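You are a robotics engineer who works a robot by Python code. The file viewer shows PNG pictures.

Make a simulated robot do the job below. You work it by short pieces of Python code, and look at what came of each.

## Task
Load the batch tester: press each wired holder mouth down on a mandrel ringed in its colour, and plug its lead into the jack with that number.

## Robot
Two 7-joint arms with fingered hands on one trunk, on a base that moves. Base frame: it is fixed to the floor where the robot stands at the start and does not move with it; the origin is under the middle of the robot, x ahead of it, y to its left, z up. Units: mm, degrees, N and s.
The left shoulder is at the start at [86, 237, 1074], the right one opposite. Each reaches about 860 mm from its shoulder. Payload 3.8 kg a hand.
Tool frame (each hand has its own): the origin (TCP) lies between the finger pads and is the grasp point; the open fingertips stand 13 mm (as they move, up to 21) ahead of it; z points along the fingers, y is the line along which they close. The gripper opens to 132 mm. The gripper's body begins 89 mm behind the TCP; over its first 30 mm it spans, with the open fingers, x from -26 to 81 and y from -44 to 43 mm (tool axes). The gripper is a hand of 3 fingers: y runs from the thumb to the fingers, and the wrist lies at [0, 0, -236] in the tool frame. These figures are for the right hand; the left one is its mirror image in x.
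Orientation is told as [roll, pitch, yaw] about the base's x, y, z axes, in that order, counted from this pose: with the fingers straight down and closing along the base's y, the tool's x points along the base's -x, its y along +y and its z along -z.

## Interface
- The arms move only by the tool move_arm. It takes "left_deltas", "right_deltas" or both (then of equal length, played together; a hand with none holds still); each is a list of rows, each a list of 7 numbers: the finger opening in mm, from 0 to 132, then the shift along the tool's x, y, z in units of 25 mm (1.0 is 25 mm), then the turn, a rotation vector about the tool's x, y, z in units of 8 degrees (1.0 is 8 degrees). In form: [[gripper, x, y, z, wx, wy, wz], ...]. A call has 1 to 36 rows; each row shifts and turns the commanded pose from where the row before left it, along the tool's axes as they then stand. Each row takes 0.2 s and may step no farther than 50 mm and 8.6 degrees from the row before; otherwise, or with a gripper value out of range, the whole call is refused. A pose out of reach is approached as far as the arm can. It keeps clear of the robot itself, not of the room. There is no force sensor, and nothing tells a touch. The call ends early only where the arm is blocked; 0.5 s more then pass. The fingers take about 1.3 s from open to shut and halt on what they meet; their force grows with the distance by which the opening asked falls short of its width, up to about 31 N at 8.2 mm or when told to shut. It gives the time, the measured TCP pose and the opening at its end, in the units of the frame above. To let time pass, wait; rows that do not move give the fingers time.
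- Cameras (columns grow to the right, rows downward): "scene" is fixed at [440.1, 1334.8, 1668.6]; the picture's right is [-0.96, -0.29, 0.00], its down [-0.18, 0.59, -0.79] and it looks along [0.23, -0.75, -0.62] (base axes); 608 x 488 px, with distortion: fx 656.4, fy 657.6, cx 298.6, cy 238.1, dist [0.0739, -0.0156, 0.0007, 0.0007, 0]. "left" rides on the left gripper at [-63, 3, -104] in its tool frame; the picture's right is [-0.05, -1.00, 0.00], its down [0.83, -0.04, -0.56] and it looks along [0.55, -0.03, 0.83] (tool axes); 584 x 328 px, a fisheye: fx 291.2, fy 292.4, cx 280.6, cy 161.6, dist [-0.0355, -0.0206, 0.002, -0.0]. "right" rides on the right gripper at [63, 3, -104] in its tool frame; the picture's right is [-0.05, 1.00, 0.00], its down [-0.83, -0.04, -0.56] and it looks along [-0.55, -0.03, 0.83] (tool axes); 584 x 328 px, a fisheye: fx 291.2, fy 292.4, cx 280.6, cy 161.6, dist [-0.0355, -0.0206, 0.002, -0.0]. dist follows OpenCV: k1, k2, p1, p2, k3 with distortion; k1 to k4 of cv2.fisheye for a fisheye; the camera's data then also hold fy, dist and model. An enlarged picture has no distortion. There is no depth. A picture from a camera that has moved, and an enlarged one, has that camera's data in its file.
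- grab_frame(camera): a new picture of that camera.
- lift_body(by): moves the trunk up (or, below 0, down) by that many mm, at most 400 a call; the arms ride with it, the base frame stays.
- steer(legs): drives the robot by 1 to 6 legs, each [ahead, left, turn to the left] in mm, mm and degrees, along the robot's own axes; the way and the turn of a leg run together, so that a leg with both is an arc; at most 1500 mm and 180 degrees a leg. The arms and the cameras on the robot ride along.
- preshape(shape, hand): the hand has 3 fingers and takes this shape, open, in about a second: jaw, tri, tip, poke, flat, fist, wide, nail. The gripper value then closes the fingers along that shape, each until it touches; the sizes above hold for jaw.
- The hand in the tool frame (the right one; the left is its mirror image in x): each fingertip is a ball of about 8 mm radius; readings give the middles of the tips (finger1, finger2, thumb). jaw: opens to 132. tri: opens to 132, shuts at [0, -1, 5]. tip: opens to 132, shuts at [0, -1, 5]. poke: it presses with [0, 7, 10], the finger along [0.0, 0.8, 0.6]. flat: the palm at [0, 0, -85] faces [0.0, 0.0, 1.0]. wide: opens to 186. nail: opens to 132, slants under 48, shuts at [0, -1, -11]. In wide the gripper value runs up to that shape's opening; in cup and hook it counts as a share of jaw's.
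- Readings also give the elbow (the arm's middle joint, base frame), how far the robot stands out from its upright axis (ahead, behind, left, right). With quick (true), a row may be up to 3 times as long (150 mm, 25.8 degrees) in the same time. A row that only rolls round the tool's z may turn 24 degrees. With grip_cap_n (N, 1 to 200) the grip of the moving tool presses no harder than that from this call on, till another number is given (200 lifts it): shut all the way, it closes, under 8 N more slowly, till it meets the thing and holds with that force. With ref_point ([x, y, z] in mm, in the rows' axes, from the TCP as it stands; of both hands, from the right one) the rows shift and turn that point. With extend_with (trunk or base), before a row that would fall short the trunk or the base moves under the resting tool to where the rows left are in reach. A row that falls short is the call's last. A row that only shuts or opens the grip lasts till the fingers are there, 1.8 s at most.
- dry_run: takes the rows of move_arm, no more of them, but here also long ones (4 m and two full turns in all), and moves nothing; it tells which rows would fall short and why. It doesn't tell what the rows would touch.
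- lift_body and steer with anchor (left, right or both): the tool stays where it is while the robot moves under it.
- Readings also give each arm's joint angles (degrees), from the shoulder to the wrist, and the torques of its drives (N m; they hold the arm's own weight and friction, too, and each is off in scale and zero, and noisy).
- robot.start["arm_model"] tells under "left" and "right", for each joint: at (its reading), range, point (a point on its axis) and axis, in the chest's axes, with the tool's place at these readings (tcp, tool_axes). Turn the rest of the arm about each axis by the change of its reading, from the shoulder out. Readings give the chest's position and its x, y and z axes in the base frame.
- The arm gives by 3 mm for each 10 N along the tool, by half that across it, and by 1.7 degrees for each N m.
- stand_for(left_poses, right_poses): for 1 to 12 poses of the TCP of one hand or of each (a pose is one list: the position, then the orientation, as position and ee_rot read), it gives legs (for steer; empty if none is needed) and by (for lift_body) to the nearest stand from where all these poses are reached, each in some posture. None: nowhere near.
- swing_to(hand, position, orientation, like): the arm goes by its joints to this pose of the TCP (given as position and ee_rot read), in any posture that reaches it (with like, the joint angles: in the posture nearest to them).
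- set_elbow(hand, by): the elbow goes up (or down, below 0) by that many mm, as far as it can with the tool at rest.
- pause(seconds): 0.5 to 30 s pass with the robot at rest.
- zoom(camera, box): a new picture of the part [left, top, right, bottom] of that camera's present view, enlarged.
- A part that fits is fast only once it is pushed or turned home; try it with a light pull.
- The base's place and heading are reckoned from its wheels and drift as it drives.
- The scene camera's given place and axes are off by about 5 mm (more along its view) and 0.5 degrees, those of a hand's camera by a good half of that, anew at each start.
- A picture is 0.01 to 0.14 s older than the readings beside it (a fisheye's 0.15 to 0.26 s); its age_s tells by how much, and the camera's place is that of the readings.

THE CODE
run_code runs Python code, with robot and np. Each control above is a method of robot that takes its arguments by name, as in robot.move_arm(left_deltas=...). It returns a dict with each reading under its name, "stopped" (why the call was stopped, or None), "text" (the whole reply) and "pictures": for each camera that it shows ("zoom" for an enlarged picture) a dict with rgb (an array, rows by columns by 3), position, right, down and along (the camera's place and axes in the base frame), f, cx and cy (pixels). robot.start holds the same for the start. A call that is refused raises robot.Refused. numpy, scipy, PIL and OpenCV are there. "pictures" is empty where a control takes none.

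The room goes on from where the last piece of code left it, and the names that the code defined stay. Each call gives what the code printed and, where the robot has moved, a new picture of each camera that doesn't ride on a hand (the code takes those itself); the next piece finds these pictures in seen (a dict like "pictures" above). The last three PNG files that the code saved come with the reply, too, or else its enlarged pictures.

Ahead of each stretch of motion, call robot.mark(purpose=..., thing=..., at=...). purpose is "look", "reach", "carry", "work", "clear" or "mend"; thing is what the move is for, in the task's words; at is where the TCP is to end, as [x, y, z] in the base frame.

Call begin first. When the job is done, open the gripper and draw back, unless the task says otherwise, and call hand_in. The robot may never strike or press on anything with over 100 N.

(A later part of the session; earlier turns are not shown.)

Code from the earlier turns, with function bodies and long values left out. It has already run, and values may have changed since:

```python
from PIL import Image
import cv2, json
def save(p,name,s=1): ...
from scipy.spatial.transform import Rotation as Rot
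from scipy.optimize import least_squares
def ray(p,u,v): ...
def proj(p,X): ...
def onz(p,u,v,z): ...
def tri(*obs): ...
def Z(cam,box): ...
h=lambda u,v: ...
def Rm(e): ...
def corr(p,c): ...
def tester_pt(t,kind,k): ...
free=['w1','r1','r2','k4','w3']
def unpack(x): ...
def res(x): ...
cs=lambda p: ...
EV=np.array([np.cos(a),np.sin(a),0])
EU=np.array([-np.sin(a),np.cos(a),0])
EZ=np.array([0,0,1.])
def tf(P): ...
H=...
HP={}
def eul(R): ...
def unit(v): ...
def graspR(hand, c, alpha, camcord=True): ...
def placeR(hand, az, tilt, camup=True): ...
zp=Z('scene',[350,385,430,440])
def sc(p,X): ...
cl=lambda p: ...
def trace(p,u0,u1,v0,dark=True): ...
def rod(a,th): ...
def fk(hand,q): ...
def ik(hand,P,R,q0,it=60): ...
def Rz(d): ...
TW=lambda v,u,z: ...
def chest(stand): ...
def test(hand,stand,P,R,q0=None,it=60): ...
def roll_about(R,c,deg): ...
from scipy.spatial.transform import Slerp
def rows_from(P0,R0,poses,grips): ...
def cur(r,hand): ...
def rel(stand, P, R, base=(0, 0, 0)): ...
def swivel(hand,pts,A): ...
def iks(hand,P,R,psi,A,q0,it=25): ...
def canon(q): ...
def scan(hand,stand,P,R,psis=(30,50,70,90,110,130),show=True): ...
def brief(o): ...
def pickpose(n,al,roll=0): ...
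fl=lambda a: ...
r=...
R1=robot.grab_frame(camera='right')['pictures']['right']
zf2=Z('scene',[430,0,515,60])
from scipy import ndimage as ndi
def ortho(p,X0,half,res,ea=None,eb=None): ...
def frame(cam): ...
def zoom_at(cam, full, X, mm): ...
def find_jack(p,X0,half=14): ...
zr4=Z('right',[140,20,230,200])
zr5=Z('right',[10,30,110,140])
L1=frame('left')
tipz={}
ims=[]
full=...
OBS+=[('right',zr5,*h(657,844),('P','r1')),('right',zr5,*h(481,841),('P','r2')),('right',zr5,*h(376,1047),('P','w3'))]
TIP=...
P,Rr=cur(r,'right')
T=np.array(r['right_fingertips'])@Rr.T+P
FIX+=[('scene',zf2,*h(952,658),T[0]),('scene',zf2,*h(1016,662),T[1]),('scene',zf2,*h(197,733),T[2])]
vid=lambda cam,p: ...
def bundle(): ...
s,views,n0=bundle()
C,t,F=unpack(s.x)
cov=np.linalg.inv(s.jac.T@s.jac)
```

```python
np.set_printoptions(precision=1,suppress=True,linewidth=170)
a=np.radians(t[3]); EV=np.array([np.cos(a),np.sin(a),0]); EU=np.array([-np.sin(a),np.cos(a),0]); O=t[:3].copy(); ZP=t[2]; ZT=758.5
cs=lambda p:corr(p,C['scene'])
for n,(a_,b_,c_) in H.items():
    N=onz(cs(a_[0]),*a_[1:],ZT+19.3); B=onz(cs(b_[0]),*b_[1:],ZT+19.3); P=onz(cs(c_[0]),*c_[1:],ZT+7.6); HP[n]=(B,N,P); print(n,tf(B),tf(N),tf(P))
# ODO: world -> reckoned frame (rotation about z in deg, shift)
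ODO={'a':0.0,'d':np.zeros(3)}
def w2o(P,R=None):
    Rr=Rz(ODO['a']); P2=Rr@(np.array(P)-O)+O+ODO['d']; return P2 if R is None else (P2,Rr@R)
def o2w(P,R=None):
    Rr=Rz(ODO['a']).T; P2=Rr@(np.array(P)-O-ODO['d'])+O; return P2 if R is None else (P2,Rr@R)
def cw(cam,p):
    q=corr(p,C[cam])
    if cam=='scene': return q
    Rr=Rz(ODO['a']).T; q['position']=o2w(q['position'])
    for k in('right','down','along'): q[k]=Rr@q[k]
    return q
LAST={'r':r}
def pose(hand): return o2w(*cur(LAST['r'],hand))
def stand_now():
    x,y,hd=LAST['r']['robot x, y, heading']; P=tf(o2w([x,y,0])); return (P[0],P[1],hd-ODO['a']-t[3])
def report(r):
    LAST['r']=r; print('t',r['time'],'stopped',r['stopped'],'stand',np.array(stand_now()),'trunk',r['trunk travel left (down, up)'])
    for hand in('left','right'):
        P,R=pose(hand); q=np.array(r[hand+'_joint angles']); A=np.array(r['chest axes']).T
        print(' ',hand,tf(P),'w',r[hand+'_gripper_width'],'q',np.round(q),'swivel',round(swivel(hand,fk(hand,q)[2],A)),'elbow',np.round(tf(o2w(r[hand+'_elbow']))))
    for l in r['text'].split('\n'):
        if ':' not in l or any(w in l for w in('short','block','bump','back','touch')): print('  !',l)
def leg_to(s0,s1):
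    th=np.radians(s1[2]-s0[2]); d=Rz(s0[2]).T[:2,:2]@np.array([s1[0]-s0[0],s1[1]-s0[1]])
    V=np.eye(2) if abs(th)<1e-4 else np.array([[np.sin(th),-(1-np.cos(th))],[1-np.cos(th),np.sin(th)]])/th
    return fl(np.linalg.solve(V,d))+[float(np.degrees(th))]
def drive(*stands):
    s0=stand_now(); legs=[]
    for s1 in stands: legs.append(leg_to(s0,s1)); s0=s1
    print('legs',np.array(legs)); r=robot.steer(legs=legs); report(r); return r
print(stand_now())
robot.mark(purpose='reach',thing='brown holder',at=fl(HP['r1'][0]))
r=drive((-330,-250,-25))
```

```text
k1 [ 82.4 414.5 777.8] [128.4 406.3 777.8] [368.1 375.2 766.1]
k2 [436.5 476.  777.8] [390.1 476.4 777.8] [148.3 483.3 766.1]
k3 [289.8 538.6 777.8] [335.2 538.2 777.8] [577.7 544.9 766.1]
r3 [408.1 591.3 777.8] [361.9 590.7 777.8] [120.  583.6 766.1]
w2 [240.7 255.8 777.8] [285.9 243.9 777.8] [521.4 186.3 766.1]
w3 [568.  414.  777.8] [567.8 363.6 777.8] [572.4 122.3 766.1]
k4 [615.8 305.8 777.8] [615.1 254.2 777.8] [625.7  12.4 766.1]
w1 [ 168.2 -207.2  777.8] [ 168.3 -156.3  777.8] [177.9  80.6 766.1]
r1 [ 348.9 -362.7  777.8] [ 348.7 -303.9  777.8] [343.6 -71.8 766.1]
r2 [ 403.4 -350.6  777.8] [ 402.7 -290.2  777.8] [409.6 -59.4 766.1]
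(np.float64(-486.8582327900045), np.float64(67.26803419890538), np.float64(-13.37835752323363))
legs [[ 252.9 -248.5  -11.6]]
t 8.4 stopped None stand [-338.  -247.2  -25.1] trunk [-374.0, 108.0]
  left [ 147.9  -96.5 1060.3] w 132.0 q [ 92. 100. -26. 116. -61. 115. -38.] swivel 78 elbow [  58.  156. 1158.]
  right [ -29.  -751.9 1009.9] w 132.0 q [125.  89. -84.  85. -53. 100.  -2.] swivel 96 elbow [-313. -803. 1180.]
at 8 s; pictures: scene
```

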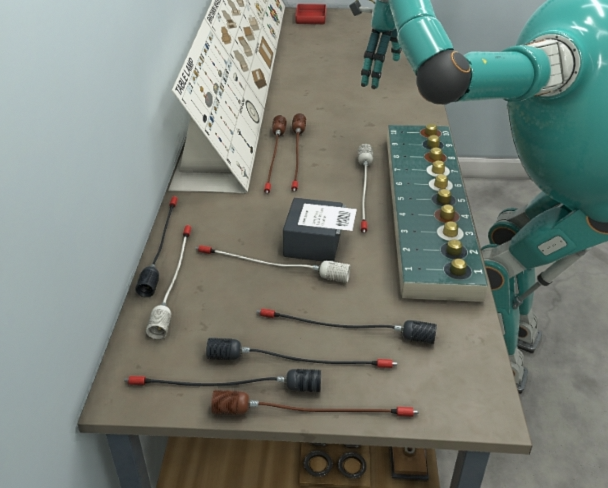

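```python
def see_jacks(cam,ks=range(1,11),half=20,show=None,maxd=650):
    full=cw(cam,frame(cam)); out={}; ims=[]
    for k in ks:
        X0=tester_pt(t,'J',k); u,v=proj(full,X0); Hh,Ww=full['rgb'].shape[:2]
        if cam!='scene' and np.linalg.norm(X0-full['position'])>maxd: continue
        if not(-10<u<Ww+10 and -10<v<Hh+10) or (X0-full['position'])@full['along']<20: continue
        z=zoom_at(cam,full,X0,half+10)
        if z is None: continue
        zc_=cw(cam,z); Xc,s_,im=find_jack(zc_,X0,half); ims.append(im)
        if Xc is not None and s_>0.25: out[k]=(Xc,zc_,s_)
    if show and ims: Image.fromarray(np.hstack(ims)).save(show)
    return out
def localize(cam,apply=True,yaw=True,**kw):
    J=see_jacks(cam,**kw)
    if not J: print('no jacks'); return
    ks=sorted(J); D=np.array([J[k][0]-tester_pt(t,'J',k) for k in ks]); print(cam,'jacks',ks,'dv',D@EV,'du',D@EU)
    med=np.median(D,0); ks=[k for k,d in zip(ks,D) if np.linalg.norm(d-med)<8]
    Wp=np.array([tester_pt(t,'J',k) for k in ks]); Op=np.array([w2o(J[k][0]) for k in ks])
    wt=np.array([1/np.linalg.norm(J[k][0]-J[k][1]['position'])**2 for k in ks]); wt/=wt.sum()
    a_=ODO['a']
    if yaw and len(ks)>=2 and max(ks)-min(ks)>=2:
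        A_=Wp-wt@Wp; B_=Op-wt@Op; a_=np.degrees(np.arctan2((wt*np.cross(A_,B_)[:,2]).sum(),(wt*(A_*B_).sum(1)).sum()))
    d=wt@Op-(Rz(a_)@(wt@Wp-O)+O); d[2]=0
    print('  odo',round(a_,2),d)
    if apply: ODO['a']=a_; ODO['d']=d
    return J
J=localize('left',show='b.png'); save(frame('left'),'a.png',2)
```

```text
left jacks [4, 5, 6, 7] dv [-1.7 -2.2 -2.6 -3. ] du [4.1 4.5 4.8 5.1]
  odo -0.41 [-3.5  4.5  0. ]
at 8 s; pictures: a.png
```

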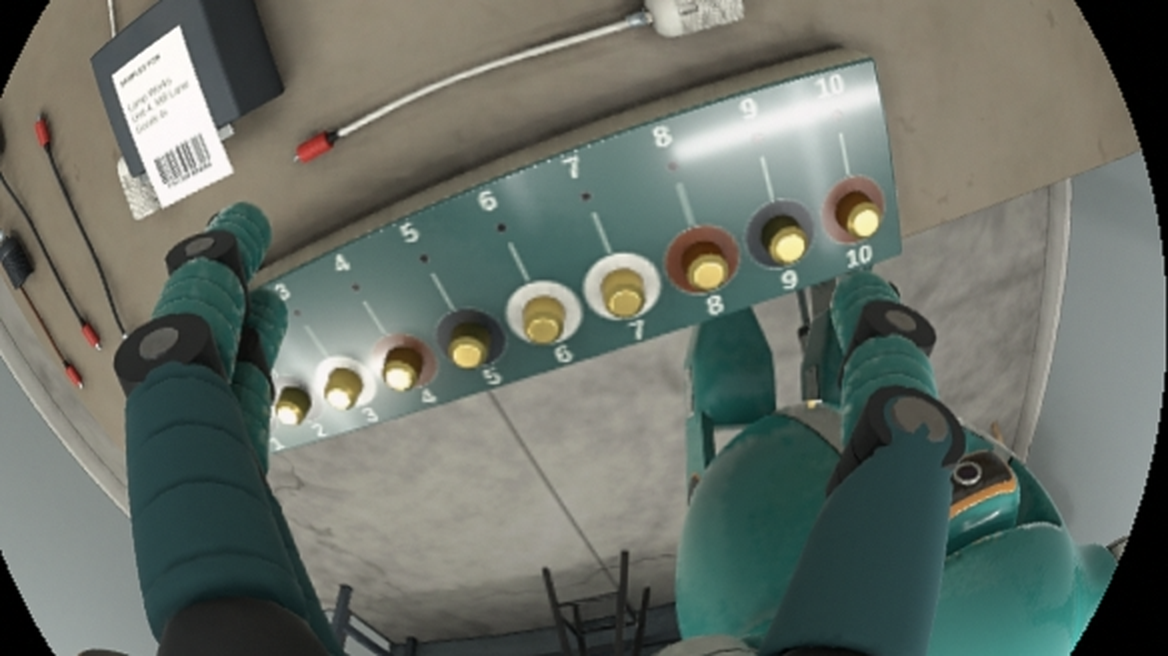

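```python
GR={'left':132.,'right':132.}
def plan(paths,grips=None,vmax=42,wmax=7.6,smooth=0.9,ease=1.5,start=None,gwin=(0,0.8)):
    # paths: {hand:[(P,R),...]} in world frame, same number of waypoints; returns rows per hand
    hands=list(paths); W={h_:[(start or {}).get(h_) or pose(h_)]+list(paths[h_]) for h_ in hands}; n=len(W[hands[0]])
    dt=[max(max(np.linalg.norm(W[h_][i+1][0]-W[h_][i][0])/vmax,np.degrees(Rot.from_matrix(W[h_][i][1].T@W[h_][i+1][1]).magnitude())/wmax,1e-3) for h_ in hands) for i in range(n-1)]
    tau=np.r_[0,np.cumsum(dt)]; Tt=tau[-1]; e=min(ease,Tt); N=max(int(np.ceil(Tt+e)),1)
    tt=np.linspace(0,N,2001); vv=np.minimum(1,np.minimum(tt,N-tt)/max(e,1e-6)+1e-9); ss=np.cumsum(vv); ss=(ss-ss[0])/(ss[-1]-ss[0])*Tt
    sk=np.interp(np.arange(1,N+1),tt,ss); dense=np.linspace(0,Tt,801); out={}; poses={}
    for h_ in hands:
        Pd=np.stack([np.interp(dense,tau,[w[0][i] for w in W[h_]]) for i in range(3)],1)
        Q=Slerp(tau,Rot.from_matrix([w[1] for w in W[h_]]))(np.clip(dense,0,tau[-1])).as_quat()
        for i in range(1,len(Q)):
            if Q[i]@Q[i-1]<0: Q[i]*=-1
        Y=np.hstack([Pd,Q]); sg=min(smooth/Tt*800,150)
        if n>2:
            Yp=np.vstack([2*Y[0]-Y[:0:-1],Y,2*Y[-1]-Y[-2::-1]]); Y=ndi.gaussian_filter1d(Yp,sg,axis=0)[800:1601]
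        Ys=np.stack([np.interp(sk,dense,Y[:,i]) for i in range(7)],1); ps_=[(y[:3],Rot.from_quat(y[3:]).as_matrix()) for y in Ys]; ps_[-1]=W[h_][-1]
        g0=GR[h_]; g1=(grips or {}).get(h_,g0); fr=np.clip((np.arange(1,N+1)/N-gwin[0])/(gwin[1]-gwin[0]),0,1)
        out[h_]=rows_from(*W[h_][0],ps_,g0+(g1-g0)*fr); poses[h_]=ps_
    return out,poses
def dry(rows):
    r=robot.dry_run(**{h_+'_deltas':v[:36] for h_,v in rows.items()}); bad={k:v for k,v in r.items() if 'short' in k}
    if bad: print('DRY',bad)
    return not bad
def run(rows,check=True,**kw):
    n=len(next(iter(rows.values())))
    for i in range(0,n,36):
        part={h_:v[i:i+36] for h_,v in rows.items()}
        if check and not dry(part): print('not run'); return None
        r=robot.move_arm(**{h_+'_deltas':v for h_,v in part.items()},**kw)
        for h_ in part: GR[h_]=part[h_][-1][0]
        if r['stopped']: break
    print('rows',n); report(r); return r
def mark(purpose,thing,P): robot.mark(purpose=purpose,thing=thing,at=fl(w2o(P)))
B,N,P=HP['r1']; c=unit((N-B)*[1,1,0]); R=graspR('left',c,30); G=B-5*R[:,2]; pre=G+EZ*75+c*15
P0,R0=pose('left'); mid=(P0*0.35+pre*0.65); mid[2]=pre[2]+110
Rmid=Slerp([0,1],Rot.from_matrix([R0,R]))(0.7).as_matrix()
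rows,poses=plan({'left':[(mid,Rmid),(pre,R)]},{'left':56})
mark('reach','brown holder',G); r=run(rows)
save(frame('left'),'a.png',2)
```

```text
rows 17
t 12.3 stopped None stand [-333.7 -255.3  -24.7] trunk [-374.0, 108.0]
  left [ 348.5 -345.1  858. ] w 56.3 q [ 90.  63. -52.  76. -82.  71.  54.] swivel 80 elbow [ 158.    2. 1039.]
  right [ -20.  -758.6 1009.1] w 132.0 q [124.  89. -85.  85. -53.  99.  -2.] swivel 96 elbow [-306. -809. 1184.]
at 12 s; pictures: scene, a.png
```

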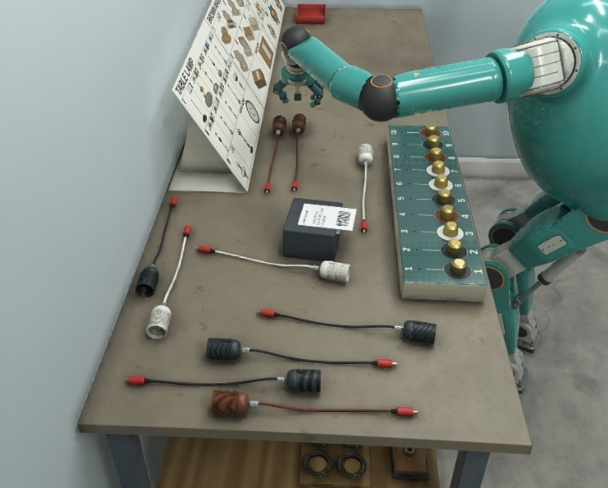

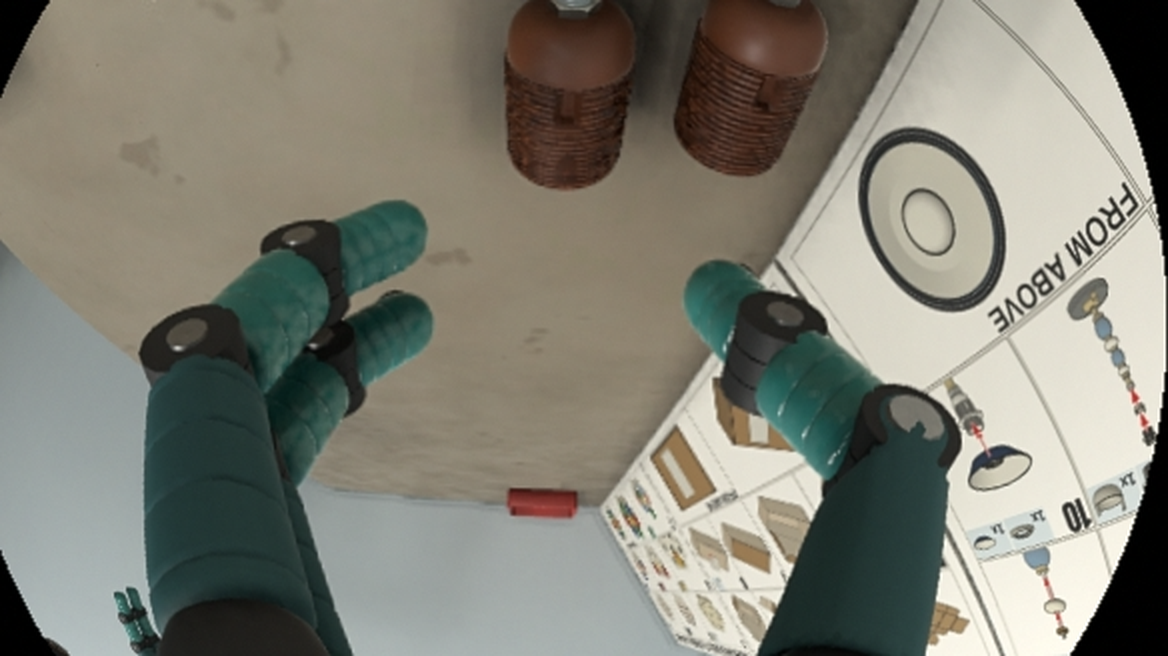

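```python
La=cw('left',frame('left')); P,R=pose('left')
def ontool(p,u,v,hand,x):
    P,R=pose(hand); o,d=ray(p,u,v); o=R.T@(o-P); d=R.T@d; return o+d*(x-o[0])/d[0]
for nm,(u,v),x in (('f j3',(297,236),-21.5),('f j2',(190,335),-23),('t j3',(785,314),-10),('t j2',(915,416),-12)): print(nm,ontool(La,*h(u,v),'left',x))
print(LAST['r']['left_fingertips'])
zt=cw('left',Z('left',[235,0,430,100])); im,X=ortho(zt,TW(375,-355,ZT+19.3),65,0.15,ea=EV,eb=-EU)
def grid(im,X,step=10):
    im=im.copy(); T_=(X-O); v=T_@EV; u=T_@EU
    for arr in (v,u):
        m=np.floor(arr/step); e=(np.diff(m,axis=0,prepend=m[:1])!=0)|(np.diff(m,axis=1,prepend=m[:,:1])!=0); im[e]=(im[e]*0.6+np.array([255,255,0])*0.4).astype(np.uint8)
    return im
save(grid(im,X),'a.png'); zz=Z('scene',[255,55,335,145]); save(zz,'b.png',2)
```

```text
f j3 [-21.5  42.8 -17. ]
f j2 [-23.   46.  -49.2]
t j3 [-10.  -44.  -17.7]
t j2 [-12.  -56.6 -47.8]
[[-12.1, 36.1, 5.1], [12.1, 36.0, 4.7], [-0.2, -37.6, 4.0]]
at 12 s; pictures: a.png, b.png
```

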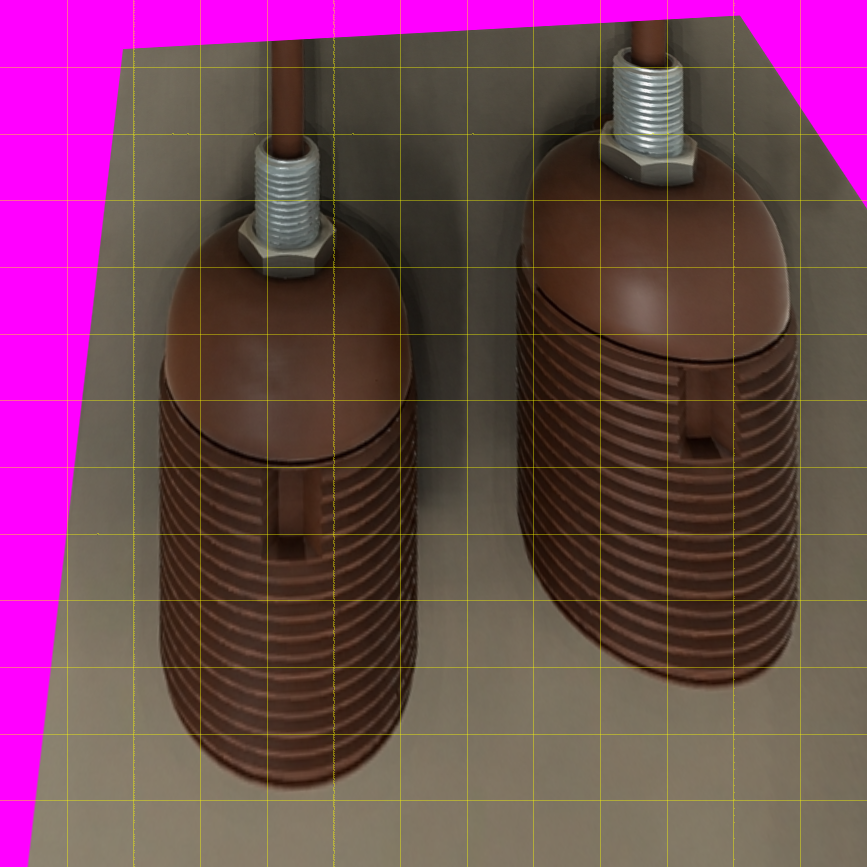

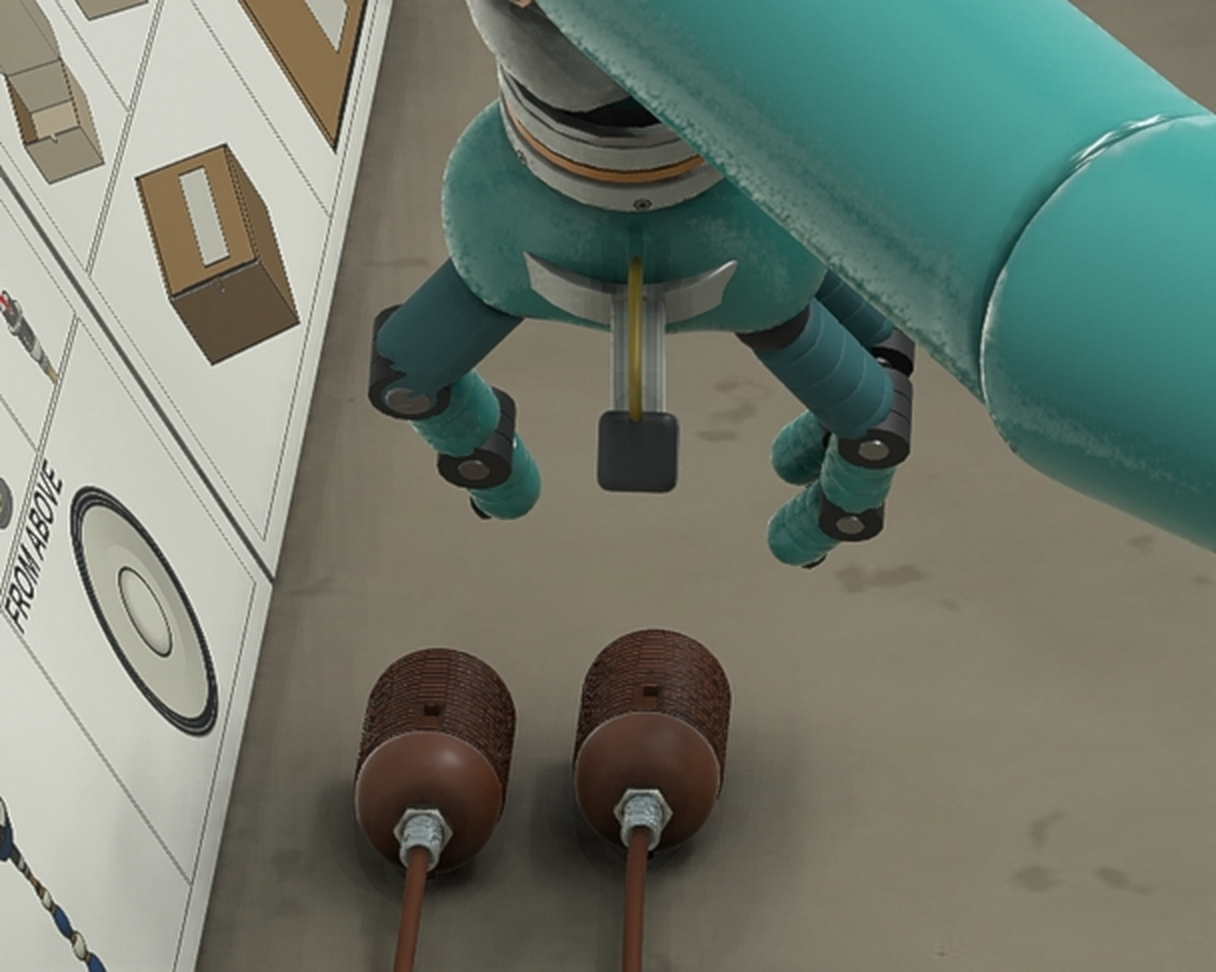

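```python
def rolled(R,c,roll):
    if not roll: return R
    R1=roll_about(R,c,roll); R2=roll_about(R,c,-roll); return R1 if R1[:,2]@EV>R2[:,2]@EV else R2
c=EU.copy(); R=rolled(graspR('left',c,30),c,6); Bc=TW(353.4-0.8,-357.4,ZT+19.3+1); G=Bc-R@np.array([0,-0.45,4.5])
rows,poses=plan({'left':[(G+EZ*38-EV*2,R),(G,R)]},{'left':43},vmax=22,gwin=(0,0.4),smooth=0.4)
mark('reach','brown holder',G); r=run(rows)
print('err',pose('left')[0]-G)
save(frame('left'),'a.png',2); zz=Z('scene',[255,75,335,155]); save(zz,'b.png',1.5)
```

```text
rows 5
t 13.7 stopped None stand [-333.7 -255.2  -24.7] trunk [-374.0, 108.0]
  left [ 350.6 -356.8  783.9] w 41.3 q [ 84.  60. -54.  78. -90.  60.  53.] swivel 82 elbow [ 150.   -1. 1007.]
  right [ -20.3 -758.6 1009.3] w 132.0 q [124.  89. -85.  85. -53.  99.  -2.] swivel 96 elbow [-306. -809. 1184.]
err [-0.7 -1.9  1.3]
at 14 s; pictures: scene, a.png, b.png
```

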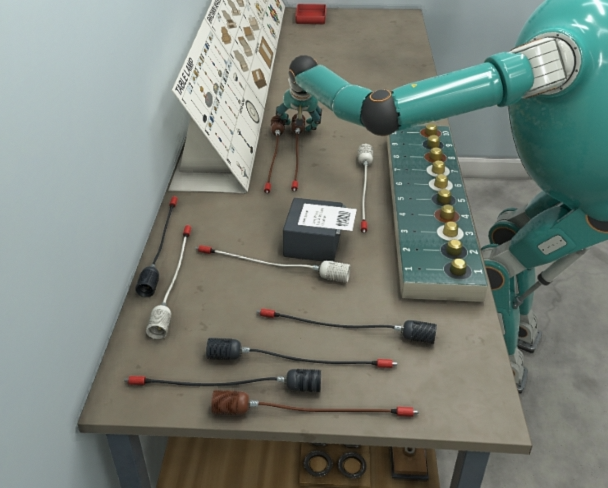

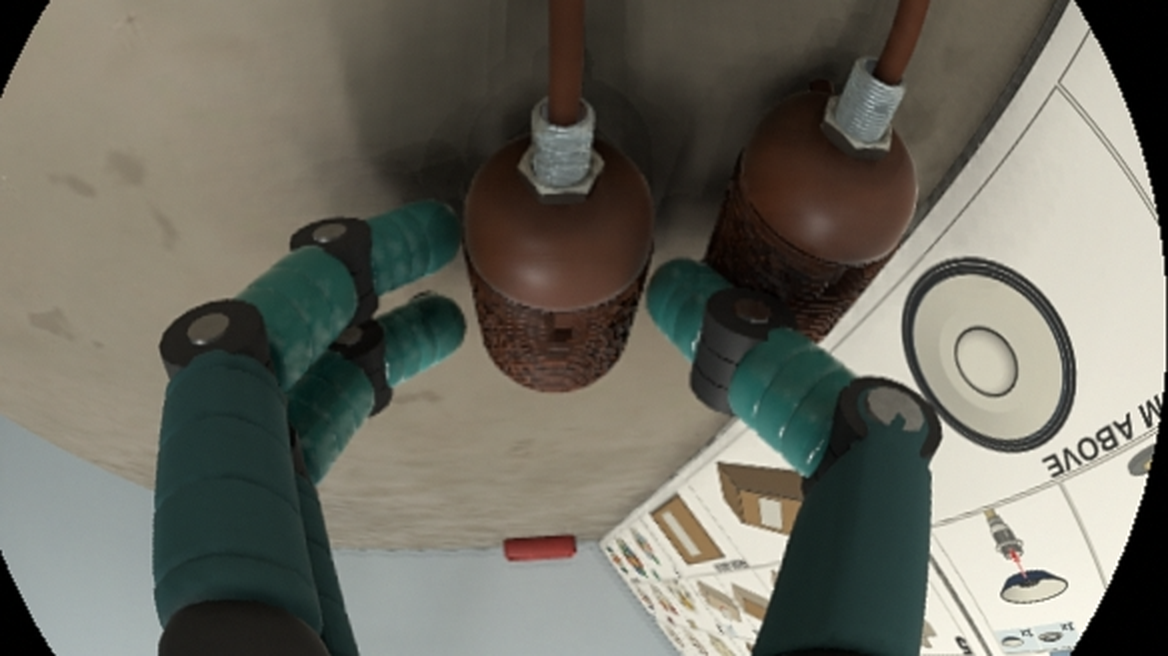

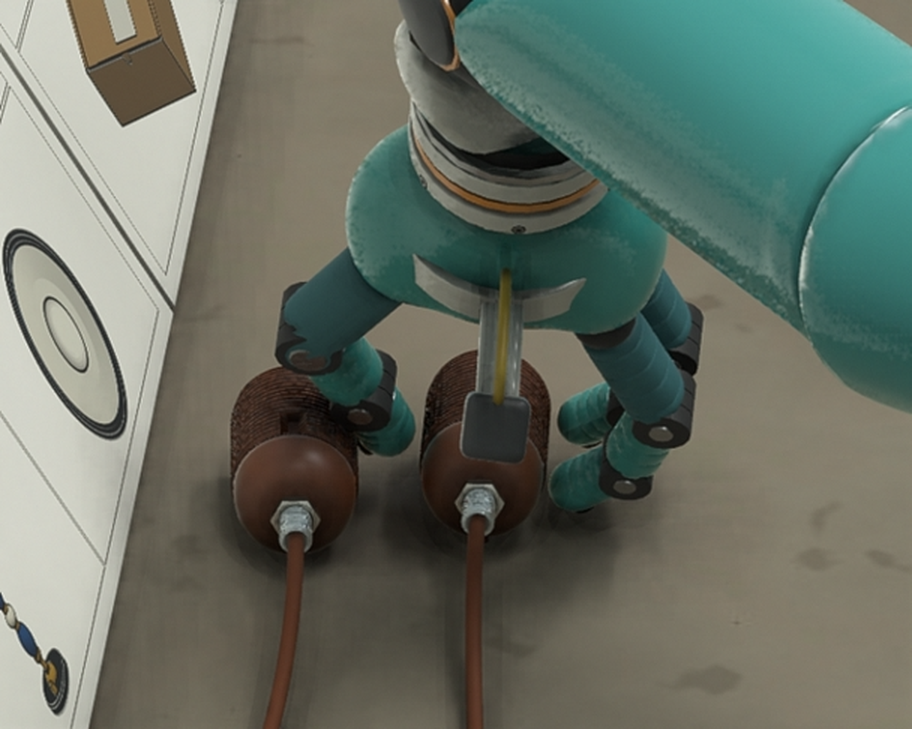

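```python
P,R=pose('left'); d=R.T@(-EZ*2)/25
rows={'left':[[41.]+fl(d)+[0,0,0],[0.,0,0,0,0,0,0]]}
r=run(rows,check=False); print(r['left_fingertips'])
La=frame('left'); save(La,'a.png',2)
```

```text
rows 2
t 14.7 stopped None stand [-333.7 -255.3  -24.7] trunk [-374.0, 108.0]
  left [ 350.7 -356.6  780.9] w 33.1 q [ 84.  60. -54.  77. -90.  60.  53.] swivel 82 elbow [ 150.    1. 1003.]
  right [ -20.3 -758.7 1008.9] w 132.0 q [124.  89. -85.  85. -53.  99.  -2.] swivel 96 elbow [-306. -809. 1184.]
[[-11.9, 24.5, 4.4], [12.3, 23.3, 5.2], [0.3, -23.8, 4.2]]
at 15 s; pictures: scene, a.png
```

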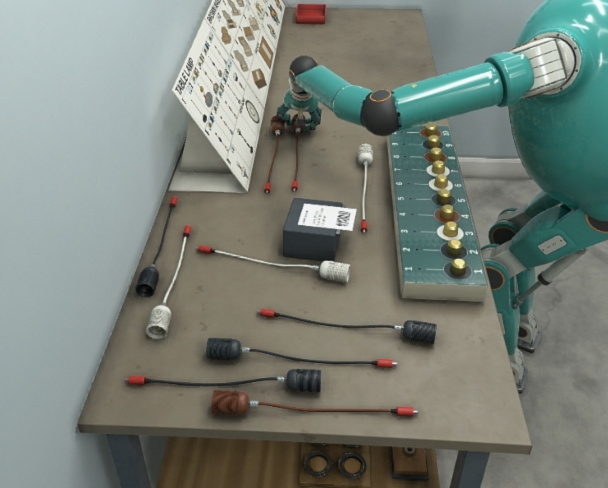

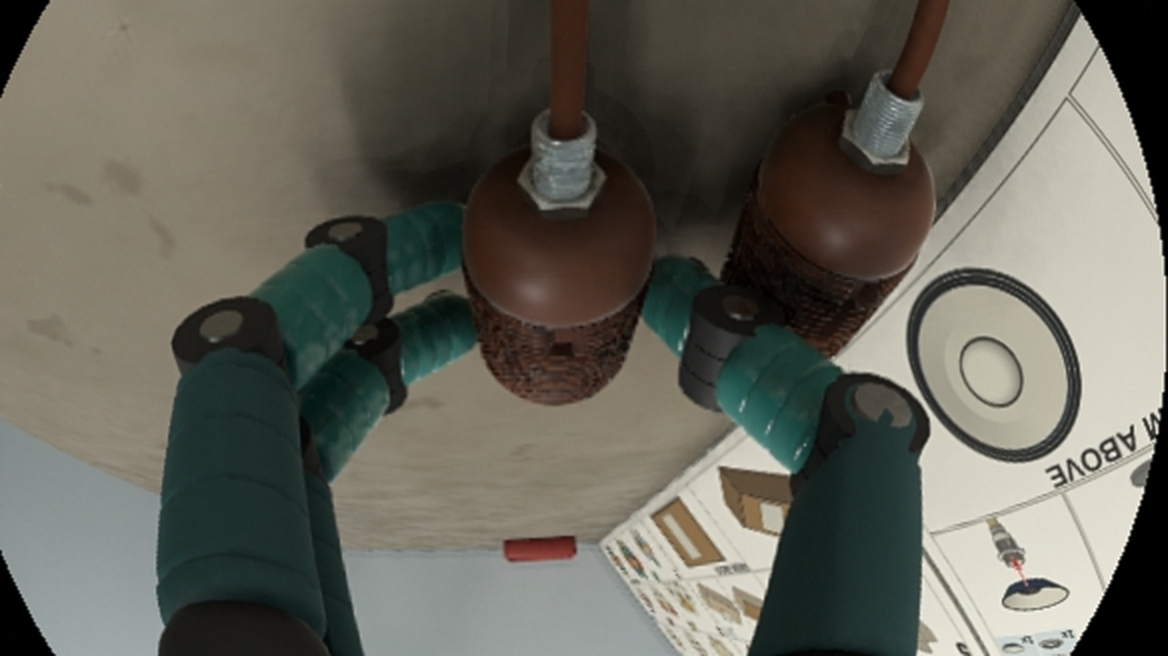

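```python
def azel(az,el): return (EV*np.cos(np.radians(az))+EU*np.sin(np.radians(az)))*np.cos(np.radians(el))+EZ*np.sin(np.radians(el))
def orient(ct,cwd,hint):
    ct=unit(ct); cwd=unit(cwd); a1=np.array([0,0,-1.]); a1=unit(a1-ct*(a1@ct)); b1=unit(hint-cwd*(hint@cwd))
    return np.stack([cwd,b1,np.cross(cwd,b1)],1)@np.stack([ct,a1,np.cross(ct,a1)],1).T
def moved(sfrom,sto,P,R):
    # world pose that, with the robot at sto, has the same place on the robot as (P,R) has with the robot at sfrom
    Rr=Rz(sto[2]-sfrom[2]); return Rr@(P-TW(sfrom[0],sfrom[1],0))+TW(sto[0],sto[1],0),Rr@R
def simq(hand,poses,stand=None,psi=None,q0=None):
    c,A=chest(stand or stand_now()); q=np.array(LAST['r'][hand+'_joint angles']) if q0 is None else q0
    psi=psi or swivel(hand,fk(hand,q)[2],A); out=[]
    for P,R in poses:
        q,ok,pts=iks(hand,A.T@(P-c),A.T@R,psi,A,q); out.append(np.r_[q,ok,tf(A@pts[3]+c)])
    return np.round(np.array(out))
um=lambda k:(5.5-k)*t[4]
P,R=pose('left'); HT={'c':R.T@EU,'m':R.T@(TW(352.5,-388.4,ZT+19.3)-P)}; print(HT)
k=10; ps=(-420,um(k)+170,15); sn=stand_now()
Rh=orient(HT['c'],EZ,azel(105,0)); Ph=TW(20,um(k)+110,ZP+170)-Rh@HT['m']
Pf,Rf=moved(ps,sn,Ph,Rh); print(tf(Pf))
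W=[(P+EZ*45-EV*4+EU*8,R),(TW(305,-335,925),orient(HT['c'],azel(50,12),azel(100,55))),(TW(190,-410,1005),orient(HT['c'],azel(-15,45),azel(100,45))),(Pf+EV*70+EU*55,orient(HT['c'],azel(-40,75),azel(70,0))),(Pf,Rf)]
rows,poses=plan({'left':W},vmax=36,ease=2.5); print(simq('left',poses['left'])); print(dry(rows))
```

```text
{'c': array([-0.9, -0. , -0.5]), 'm': array([25.9, -1.4, 18.7])}
[ -30.6 -580.  1010.1]
[[  84.   61.  -54.   78.  -90.   60.   54.    1.  151.    2. 1006.]
 [  85.   62.  -54.   80.  -89.   62.   54.    1.  151.    8. 1015.]
 [  86.   65.  -53.   83.  -89.   63.   52.    1.  151.   16. 1026.]
 [  87.   66.  -52.   86.  -88.   64.   48.    1.  149.   23. 1034.]
 [  87.   68.  -51.   89.  -88.   65.   42.    1.  148.   30. 1041.]
 [  87.   70.  -50.   91.  -88.   65.   37.    1.  146.   37. 1048.]
 [  88.   71.  -49.   94.  -87.   65.   30.    1.  144.   43. 1054.]
 [  88.   73.  -49.   96.  -87.   66.   24.    1.  142.   49. 1061.]
 [  89.   74.  -48.   98.  -86.   66.   18.    1.  141.   53. 1067.]
 [  90.   75.  -48.   99.  -85.   66.   12.    1.  140.   55. 1071.]
 [  91.   75.  -48.  101.  -84.   66.    6.    1.  140.   54. 1075.]
 [  92.   75.  -48.  102.  -83.   66.   -0.    1.  141.   52. 1079.]
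 [  93.   74.  -49.  103.  -82.   66.   -6.    1.  142.   49. 1082.]
 [  94.   74.  -49.  104.  -81.   66.  -13.    1.  144.   46. 1086.]
 [  96.   74.  -50.  104.  -80.   67.  -19.    1.  146.   41. 1090.]
 [  98.   73.  -51.  105.  -79.   67.  -25.    1.  147.   36. 1095.]
 [ 100.   72.  -51.  105.  -78.   68.  -31.    1.  149.   30. 1100.]
 [ 102.   71.  -52.  106.  -77.   68.  -37.    1.  151.   23. 1104.]
 [ 103.   71.  -52.  106.  -76.   69.  -43.    1.  153.   16. 1108.]
 [ 104.   70.  -52.  107.  -75.   67.  -48.    1.  155.   11. 1107.]
 [ 103.   69.  -52.  109.  -75.   64.  -53.    1.  156.    7. 1104.]
 [ 103.   67.  -53.  110.  -74.   61.  -59.    1.  158.    1. 1100.]
 [ 103.   66.  -53.  111.  -74.   58.  -65.    1.  160.   -7. 1095.]
 [ 103.   64.  -54.  112.  -73.   55.  -72.    1.  162.  -16. 1091.]
 [ 103.   62.  -55.  112.  -71.   52.  -79.    1.  165.  -28. 1087.]
 [ 103.   59.  -56.  111.  -70.   50.  -86.    1.  167.  -43. 1084.]
 [ 104.   56.  -57.  111.  -70.   48.  -91.    1.  168.  -59. 1081.]
 [ 105.   53.  -58.  112.  -75.   45.  -92.    1.  169.  -79. 1078.]
 [ 106.   49.  -60.  114.  -83.   42.  -89.    1.  168. -101. 1075.]
 [ 106.   46.  -60.  115.  -90.   41.  -86.    1.  166. -116. 1073.]
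 [ 107.   45.  -61.  115.  -92.   40.  -85.    1.  166. -122. 1072.]]
True
at 15 s; pictures: scene
```

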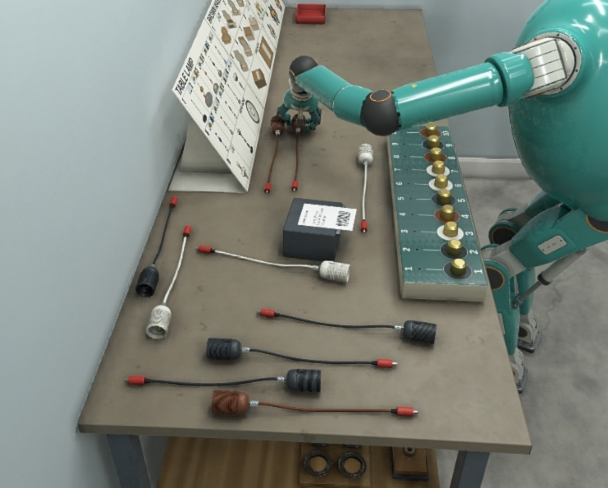

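```python
mark('carry','brown holder',Pf); r=run(rows,check=False); print(r['left_fingertips'])
save(frame('left'),'a.png',2); save(frame('right'),'b.png',2); save(Z('scene',[340,0,500,130]),'c.png',1.5)
```

```text
rows 31
t 21.3 stopped None stand [-333.7 -255.2  -24.7] trunk [-374.0, 108.0]
  left [ -31.4 -578.5 1007.8] w 32.7 q [ 97.  38. -47. 115. -98.  54. -87.] swivel 67 elbow [ 157. -138. 1006.]
  right [ -19.9 -758.6 1009.1] w 132.0 q [125.  89. -84.  85. -53. 100.  -2.] swivel 95 elbow [-306. -810. 1177.]
[[-11.9, 24.5, 4.4], [12.2, 23.1, 4.8], [0.7, -22.7, 2.9]]
at 23 s; pictures: scene, a.png, b.png, c.png
```

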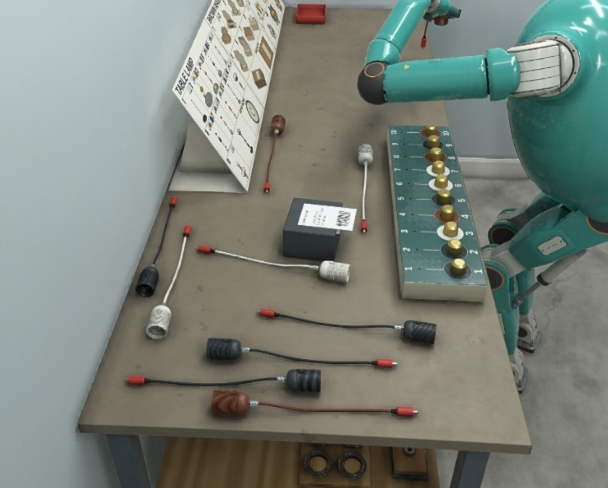

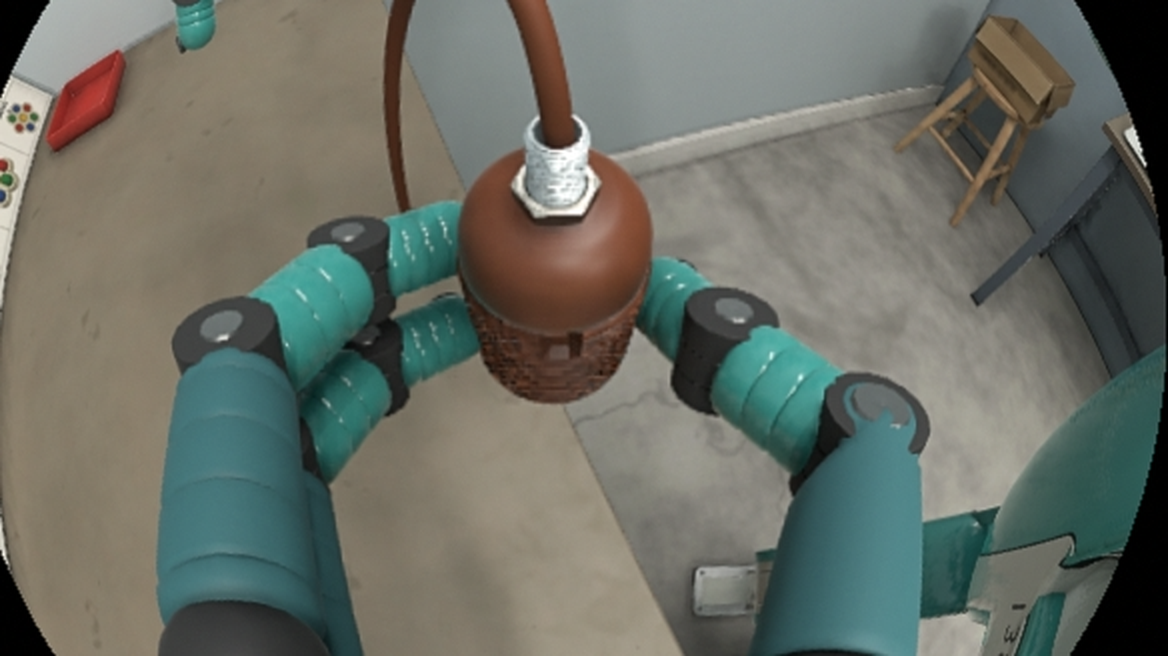

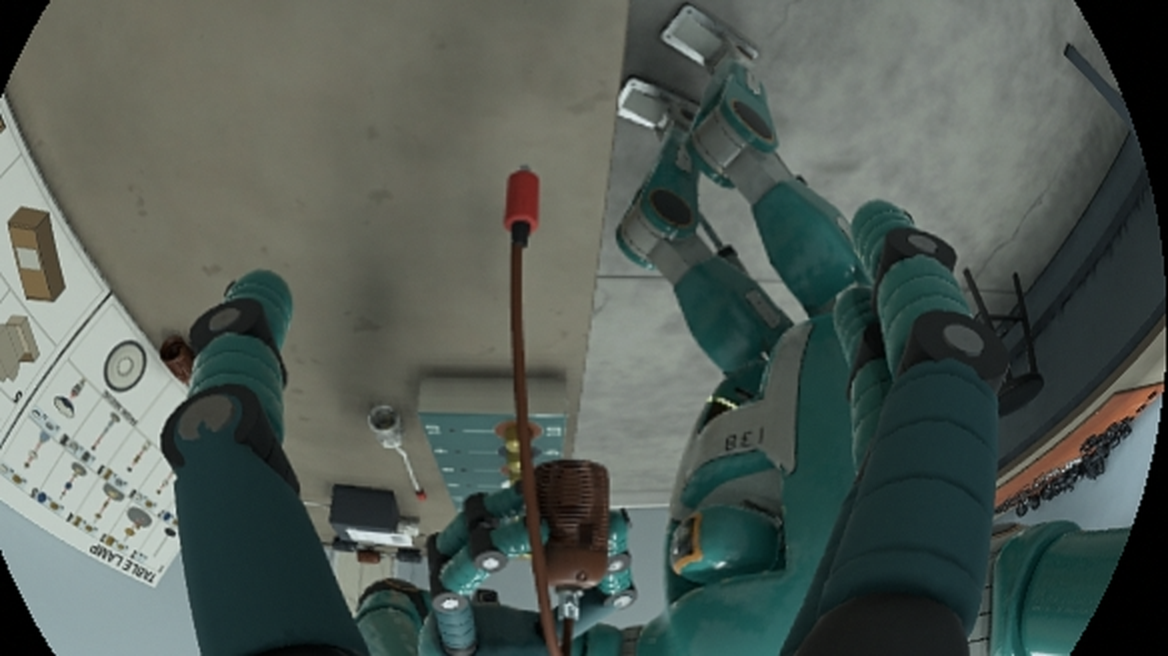

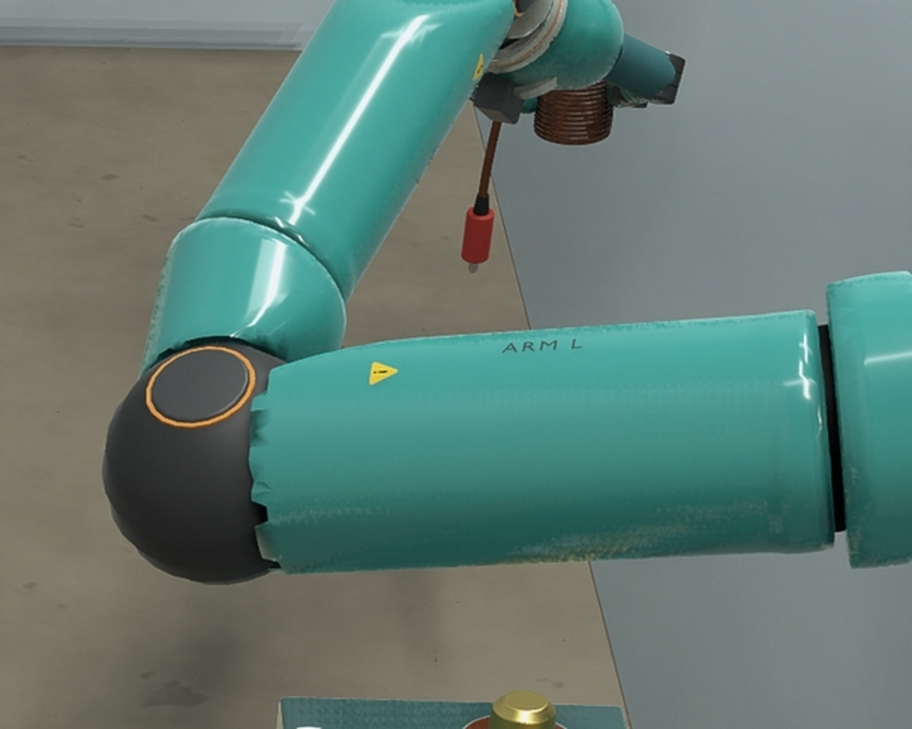

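```python
PL={'r':7.55,'L':26.6,'pin':8.6}
def redmask(im):
    g=im.astype(float); return (g[...,0]-1.9*np.maximum(g[...,1],g[...,2]*0.95)>8)&(np.abs(g[...,1]-g[...,2])<0.13*g[...,0]+3)
def red_contour(p,X):
    m=redmask(p['rgb']); m=ndi.binary_opening(m,iterations=2); lab,n=ndi.label(m)
    if n==0: return None
    sz=ndi.sum(m,lab,range(1,n+1)); cm=np.array(ndi.center_of_mass(m,lab,range(1,n+1)))[:,::-1]; uv=proj(p,X)
    i=np.argmax(sz/(1+(np.linalg.norm(cm-uv,axis=1)/150)**2)); m=ndi.binary_fill_holes(lab==i+1)
    cn=max(cv2.findContours(m.astype(np.uint8),cv2.RETR_EXTERNAL,cv2.CHAIN_APPROX_NONE)[0],key=len)[:,0].astype(float)
    hull=cv2.convexHull(cn.astype(np.float32)); d=np.array([cv2.pointPolygonTest(hull,(float(a),float(b)),True) for a,b in cn])
    cn=cn[d<1.6]; Hh,Ww=m.shape; cn=cn[(cn[:,0]>3)&(cn[:,1]>3)&(cn[:,0]<Ww-4)&(cn[:,1]<Hh-4)]
    return cn[::max(1,len(cn)//160)],cm[i]
ANG=np.linspace(0,2*np.pi,90,endpoint=False)
def circ(Cn,ax,r):
    e1=unit(np.cross(ax,[0.3,0.9,0.2])); e2=np.cross(ax,e1); return Cn+r*(np.cos(ANG)[:,None]*e1+np.sin(ANG)[:,None]*e2)
def hull_sd(p,pts3,cn):
    uv=proj(p,pts3); hv=uv[cv2.convexHull(uv.astype(np.float32),returnPoints=False)[:,0]]; e=np.roll(hv,-1,0)-hv; ln=np.linalg.norm(e,axis=1); k=ln>1e-6; hv=hv[k]
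    nn=np.stack([e[k,1],-e[k,0]],1)/ln[k,None]
    if ((hv.mean(0)-hv)*nn).sum(1).mean()>0: nn=-nn
    return ((cn[:,None]-hv[None])*nn[None]).sum(2).max(1)
def plug_pts(Cn,ax,r=None,L=None):
    r=r or PL['r']; L=L or PL['L']; return np.vstack([circ(Cn+ax*L/2,ax,r),circ(Cn-ax*L/2,ax,r)])
def fit_plug(pics,X0,ax0=EZ,dims=False,show='a.png',prior=None):
    data=[(p,red_contour(p,X0)) for p in pics]; data=[(p,c[0]) for p,c in data if c is not None]
    e1=unit(np.cross(ax0,[0.3,0.9,0.2])); e2=np.cross(ax0,e1)
    def un(x): return x[:3],unit(ax0+e1*x[3]/30+e2*x[4]/30),(x[5] if dims else PL['r']),(x[6] if dims else PL['L'])
    def f(x):
        Cn,ax,r_,L_=un(x); return np.concatenate([hull_sd(p,plug_pts(Cn,ax,r_,L_),cn)+0.5 for p,cn in data]+([prior(Cn,ax)] if prior else []))
    x=np.r_[X0,0,0,[PL['r'],PL['L']] if dims else []]
    for fs in (30,4,1): x=least_squares(f,x,loss='cauchy' if fs<30 else 'soft_l1',f_scale=fs,diff_step=None,x_scale=1.0).x
    Cn,ax,r_,L_=un(x); ims=[]
    for p,cn in data:
        im=p['rgb'].copy()
        for u,v in proj(p,np.vstack([plug_pts(Cn,ax,r_,L_)[::3],circ(Cn-ax*(L_/2+PL['pin']-2.5),ax,2.5)[::9],[Cn-ax*(L_/2+PL['pin'])]])): cv2.circle(im,(int(round(u)),int(round(v))),1,(255,255,0),-1)
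        for u,v in cn[::2]: cv2.circle(im,(int(u),int(v)),1,(0,255,255),-1)
        ims.append(np.pad(im,((0,584-im.shape[0]),(0,0),(0,0))))
    if show: Image.fromarray(np.hstack(ims)).save(show)
    print('plug',tf(Cn),'axis(v,u,z)',np.round([ax@EV,ax@EU,ax[2]],3).tolist(),'tilt',round(np.degrees(np.arccos(ax[2])),1),'dims',round(r_,2),round(L_,2),'med res',round(float(np.median(np.abs(f(x)))),2))
    return Cn,ax
fr=cw('right',frame('right')); fs_=cw('scene',frame('scene'))
zsx=cw('scene',Z('scene',[405,20,445,60])); X0=tri((fr,*h(522,200)),(zsx,*red_contour(zsx,TW(0,-620,900))[1])); print(tf(X0[0]),X0[1]); X0=X0[0]
zrx=cw('right',zoom_at('right',fr,X0,30))
Cn,ax=fit_plug([zrx],X0,show='a.png'); Cn2,ax2=fit_plug([zsx],X0,show='b.png')
P,R=pose('left'); M=P+R@HT['m']; print('mouth',tf(M),'plug rel',tf(Cn)-tf(M))
```

```text
[  -6.1 -670.8  883.4] [0.6, 0.6]
plug [  -0.4 -652.5  872.4] axis(v,u,z) [-0.014, 0.158, 0.987] tilt 9.1 dims 7.55 26.6 med res 0.7
plug [ -21.8 -791.7  835.4] axis(v,u,z) [-0.011, 0.089, 0.996] tilt 5.2 dims 7.55 26.6 med res 0.31
mouth [ -34.1 -580.9  976. ] plug rel [  33.7  -71.6 -103.6]
at 24 s; pictures: a.png, b.png
```

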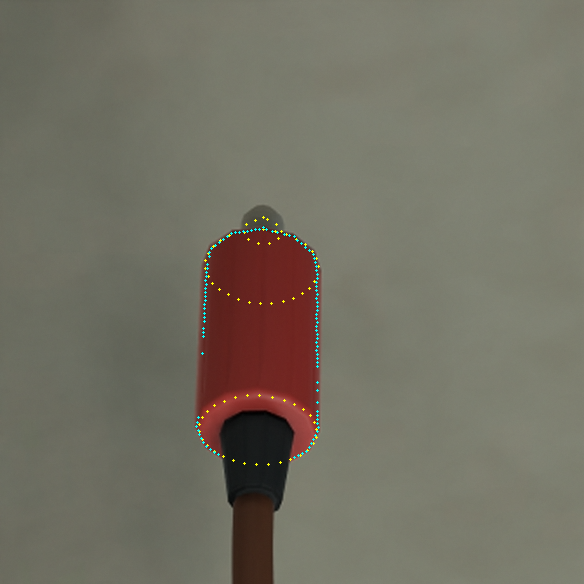

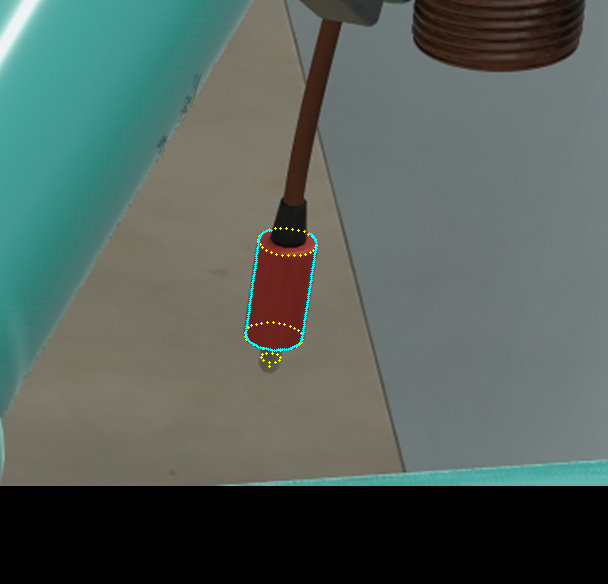

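```python
def redmask(im):
    g=ndi.gaussian_filter(im.astype(float),(0.7,0.7,0)); R_,G_,B_=g[...,0],g[...,1],g[...,2]
    return ((R_-G_)/(R_+G_+6)>0.24)&((G_-B_)<0.17*(R_-G_)+3)
def subpix(p,cn):
    D=ndi.gaussian_filter(p['rgb'][...,0].astype(float)-p['rgb'][...,1],0.6); Ds=ndi.gaussian_filter(D,2); gy,gx=np.gradient(Ds); out=[]
    s_=np.arange(-5,5.01,0.25)
    for u,v in cn:
        n=-np.array([gx[int(v),int(u)],gy[int(v),int(u)]]); 
        if np.linalg.norm(n)<1: continue
        n=unit(n); pr=ndi.map_coordinates(D,[v+s_*n[1],u+s_*n[0]],order=1,mode='nearest'); gr=-np.gradient(pr); i=np.argmax(gr[4:-4])+4
        w=np.clip(gr[i-4:i+5]-0.5*gr[i],0,None); so=(w*s_[i-4:i+5]).sum()/w.sum(); out.append([u+so*n[0],v+so*n[1]])
    return np.array(out)
def fit_plug(pics,X0,ax0=EZ,dims=False,show='a.png',prior=None,quiet=False):
    data=[(p,red_contour(p,X0)) for p in pics]; data=[(p,subpix(p,c[0])) for p,c in data if c is not None]
    e1=unit(np.cross(ax0,[0.3,0.9,0.2])); e2=np.cross(ax0,e1)
    def un(x): return x[:3],unit(ax0+e1*x[3]/30+e2*x[4]/30),(x[5] if dims else PL['r']),(x[6] if dims else PL['L'])
    def f(x):
        Cn,ax,r_,L_=un(x); return np.concatenate([hull_sd(p,plug_pts(Cn,ax,r_,L_),cn) for p,cn in data]+([prior(Cn,ax)] if prior else []))
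    x=np.r_[X0,0,0,[PL['r'],PL['L']] if dims else []]
    for fs in (30,4,0.7): x=least_squares(f,x,loss='cauchy' if fs<30 else 'soft_l1',f_scale=fs).x
    Cn,ax,r_,L_=un(x); ims=[]
    for p,cn in data:
        im=p['rgb'].copy()
        for u,v in proj(p,np.vstack([plug_pts(Cn,ax,r_,L_)[::3],circ(Cn-ax*(L_/2+PL['pin']-2.5),ax,2.5)[::9],[Cn-ax*(L_/2+PL['pin'])]])): cv2.circle(im,(int(round(u)),int(round(v))),1,(255,255,0),-1)
        for u,v in cn[::2]: im[int(round(v)),int(round(u))]=(0,255,255)
        ims.append(np.pad(im,((0,584-im.shape[0]),(0,0),(0,0))))
    if show: Image.fromarray(np.hstack(ims)).save(show)
    if not quiet: print('plug',tf(Cn),'axis(v,u,z)',np.round([ax@EV,ax@EU,ax[2]],3).tolist(),'tilt',round(np.degrees(np.arccos(ax[2])),1),'dims',round(r_,2),round(L_,2),'med res',round(float(np.median(np.abs(f(x)))),2))
    return Cn,ax
for i in range(2):
    zrx=cw('right',zoom_at('right',fr,X0,30)); zsx=cw('scene',Z('scene',[405,20,445,60]))
    fit_plug([zrx],X0,show=None); fit_plug([zsx],X0,show=None); fit_plug([zrx,zsx],X0,dims=True)
fit_plug([cs(zp)],HP['r3'][2],ax0=EV,dims=True,prior=lambda Cn,ax:np.array([(Cn[2]-ZT-7.6)*5]),show='b.png')
```

```text
plug [  -1.1 -664.   884.5] axis(v,u,z) [-0.019, -0.011, 1.0] tilt 1.3 dims 7.55 26.6 med res 0.38
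plug [  -9.3 -699.2  873.2] axis(v,u,z) [0.016, 0.278, 0.96] tilt 16.2 dims 7.55 26.6 med res 0.18
plug [  -1.2 -665.5  886.1] axis(v,u,z) [-0.015, 0.064, 0.998] tilt 3.8 dims 7.5 25.19 med res 6.4
plug [  -1.  -663.7  884.3] axis(v,u,z) [0.029, 0.672, 0.74] tilt 42.3 dims 7.55 26.6 med res 0.91
plug [  -9.1 -698.3  873.5] axis(v,u,z) [0.016, 0.279, 0.96] tilt 16.3 dims 7.55 26.6 med res 0.16
plug [  -1.2 -665.5  886.1] axis(v,u,z) [-0.015, 0.065, 0.998] tilt 3.8 dims 7.5 25.22 med res 6.33
plug [119.5 582.9 766.1] axis(v,u,z) [0.997, -0.047, -0.066] tilt 93.8 dims 7.24 25.77 med res 0.28
at 24 s; pictures: a.png, b.png
```

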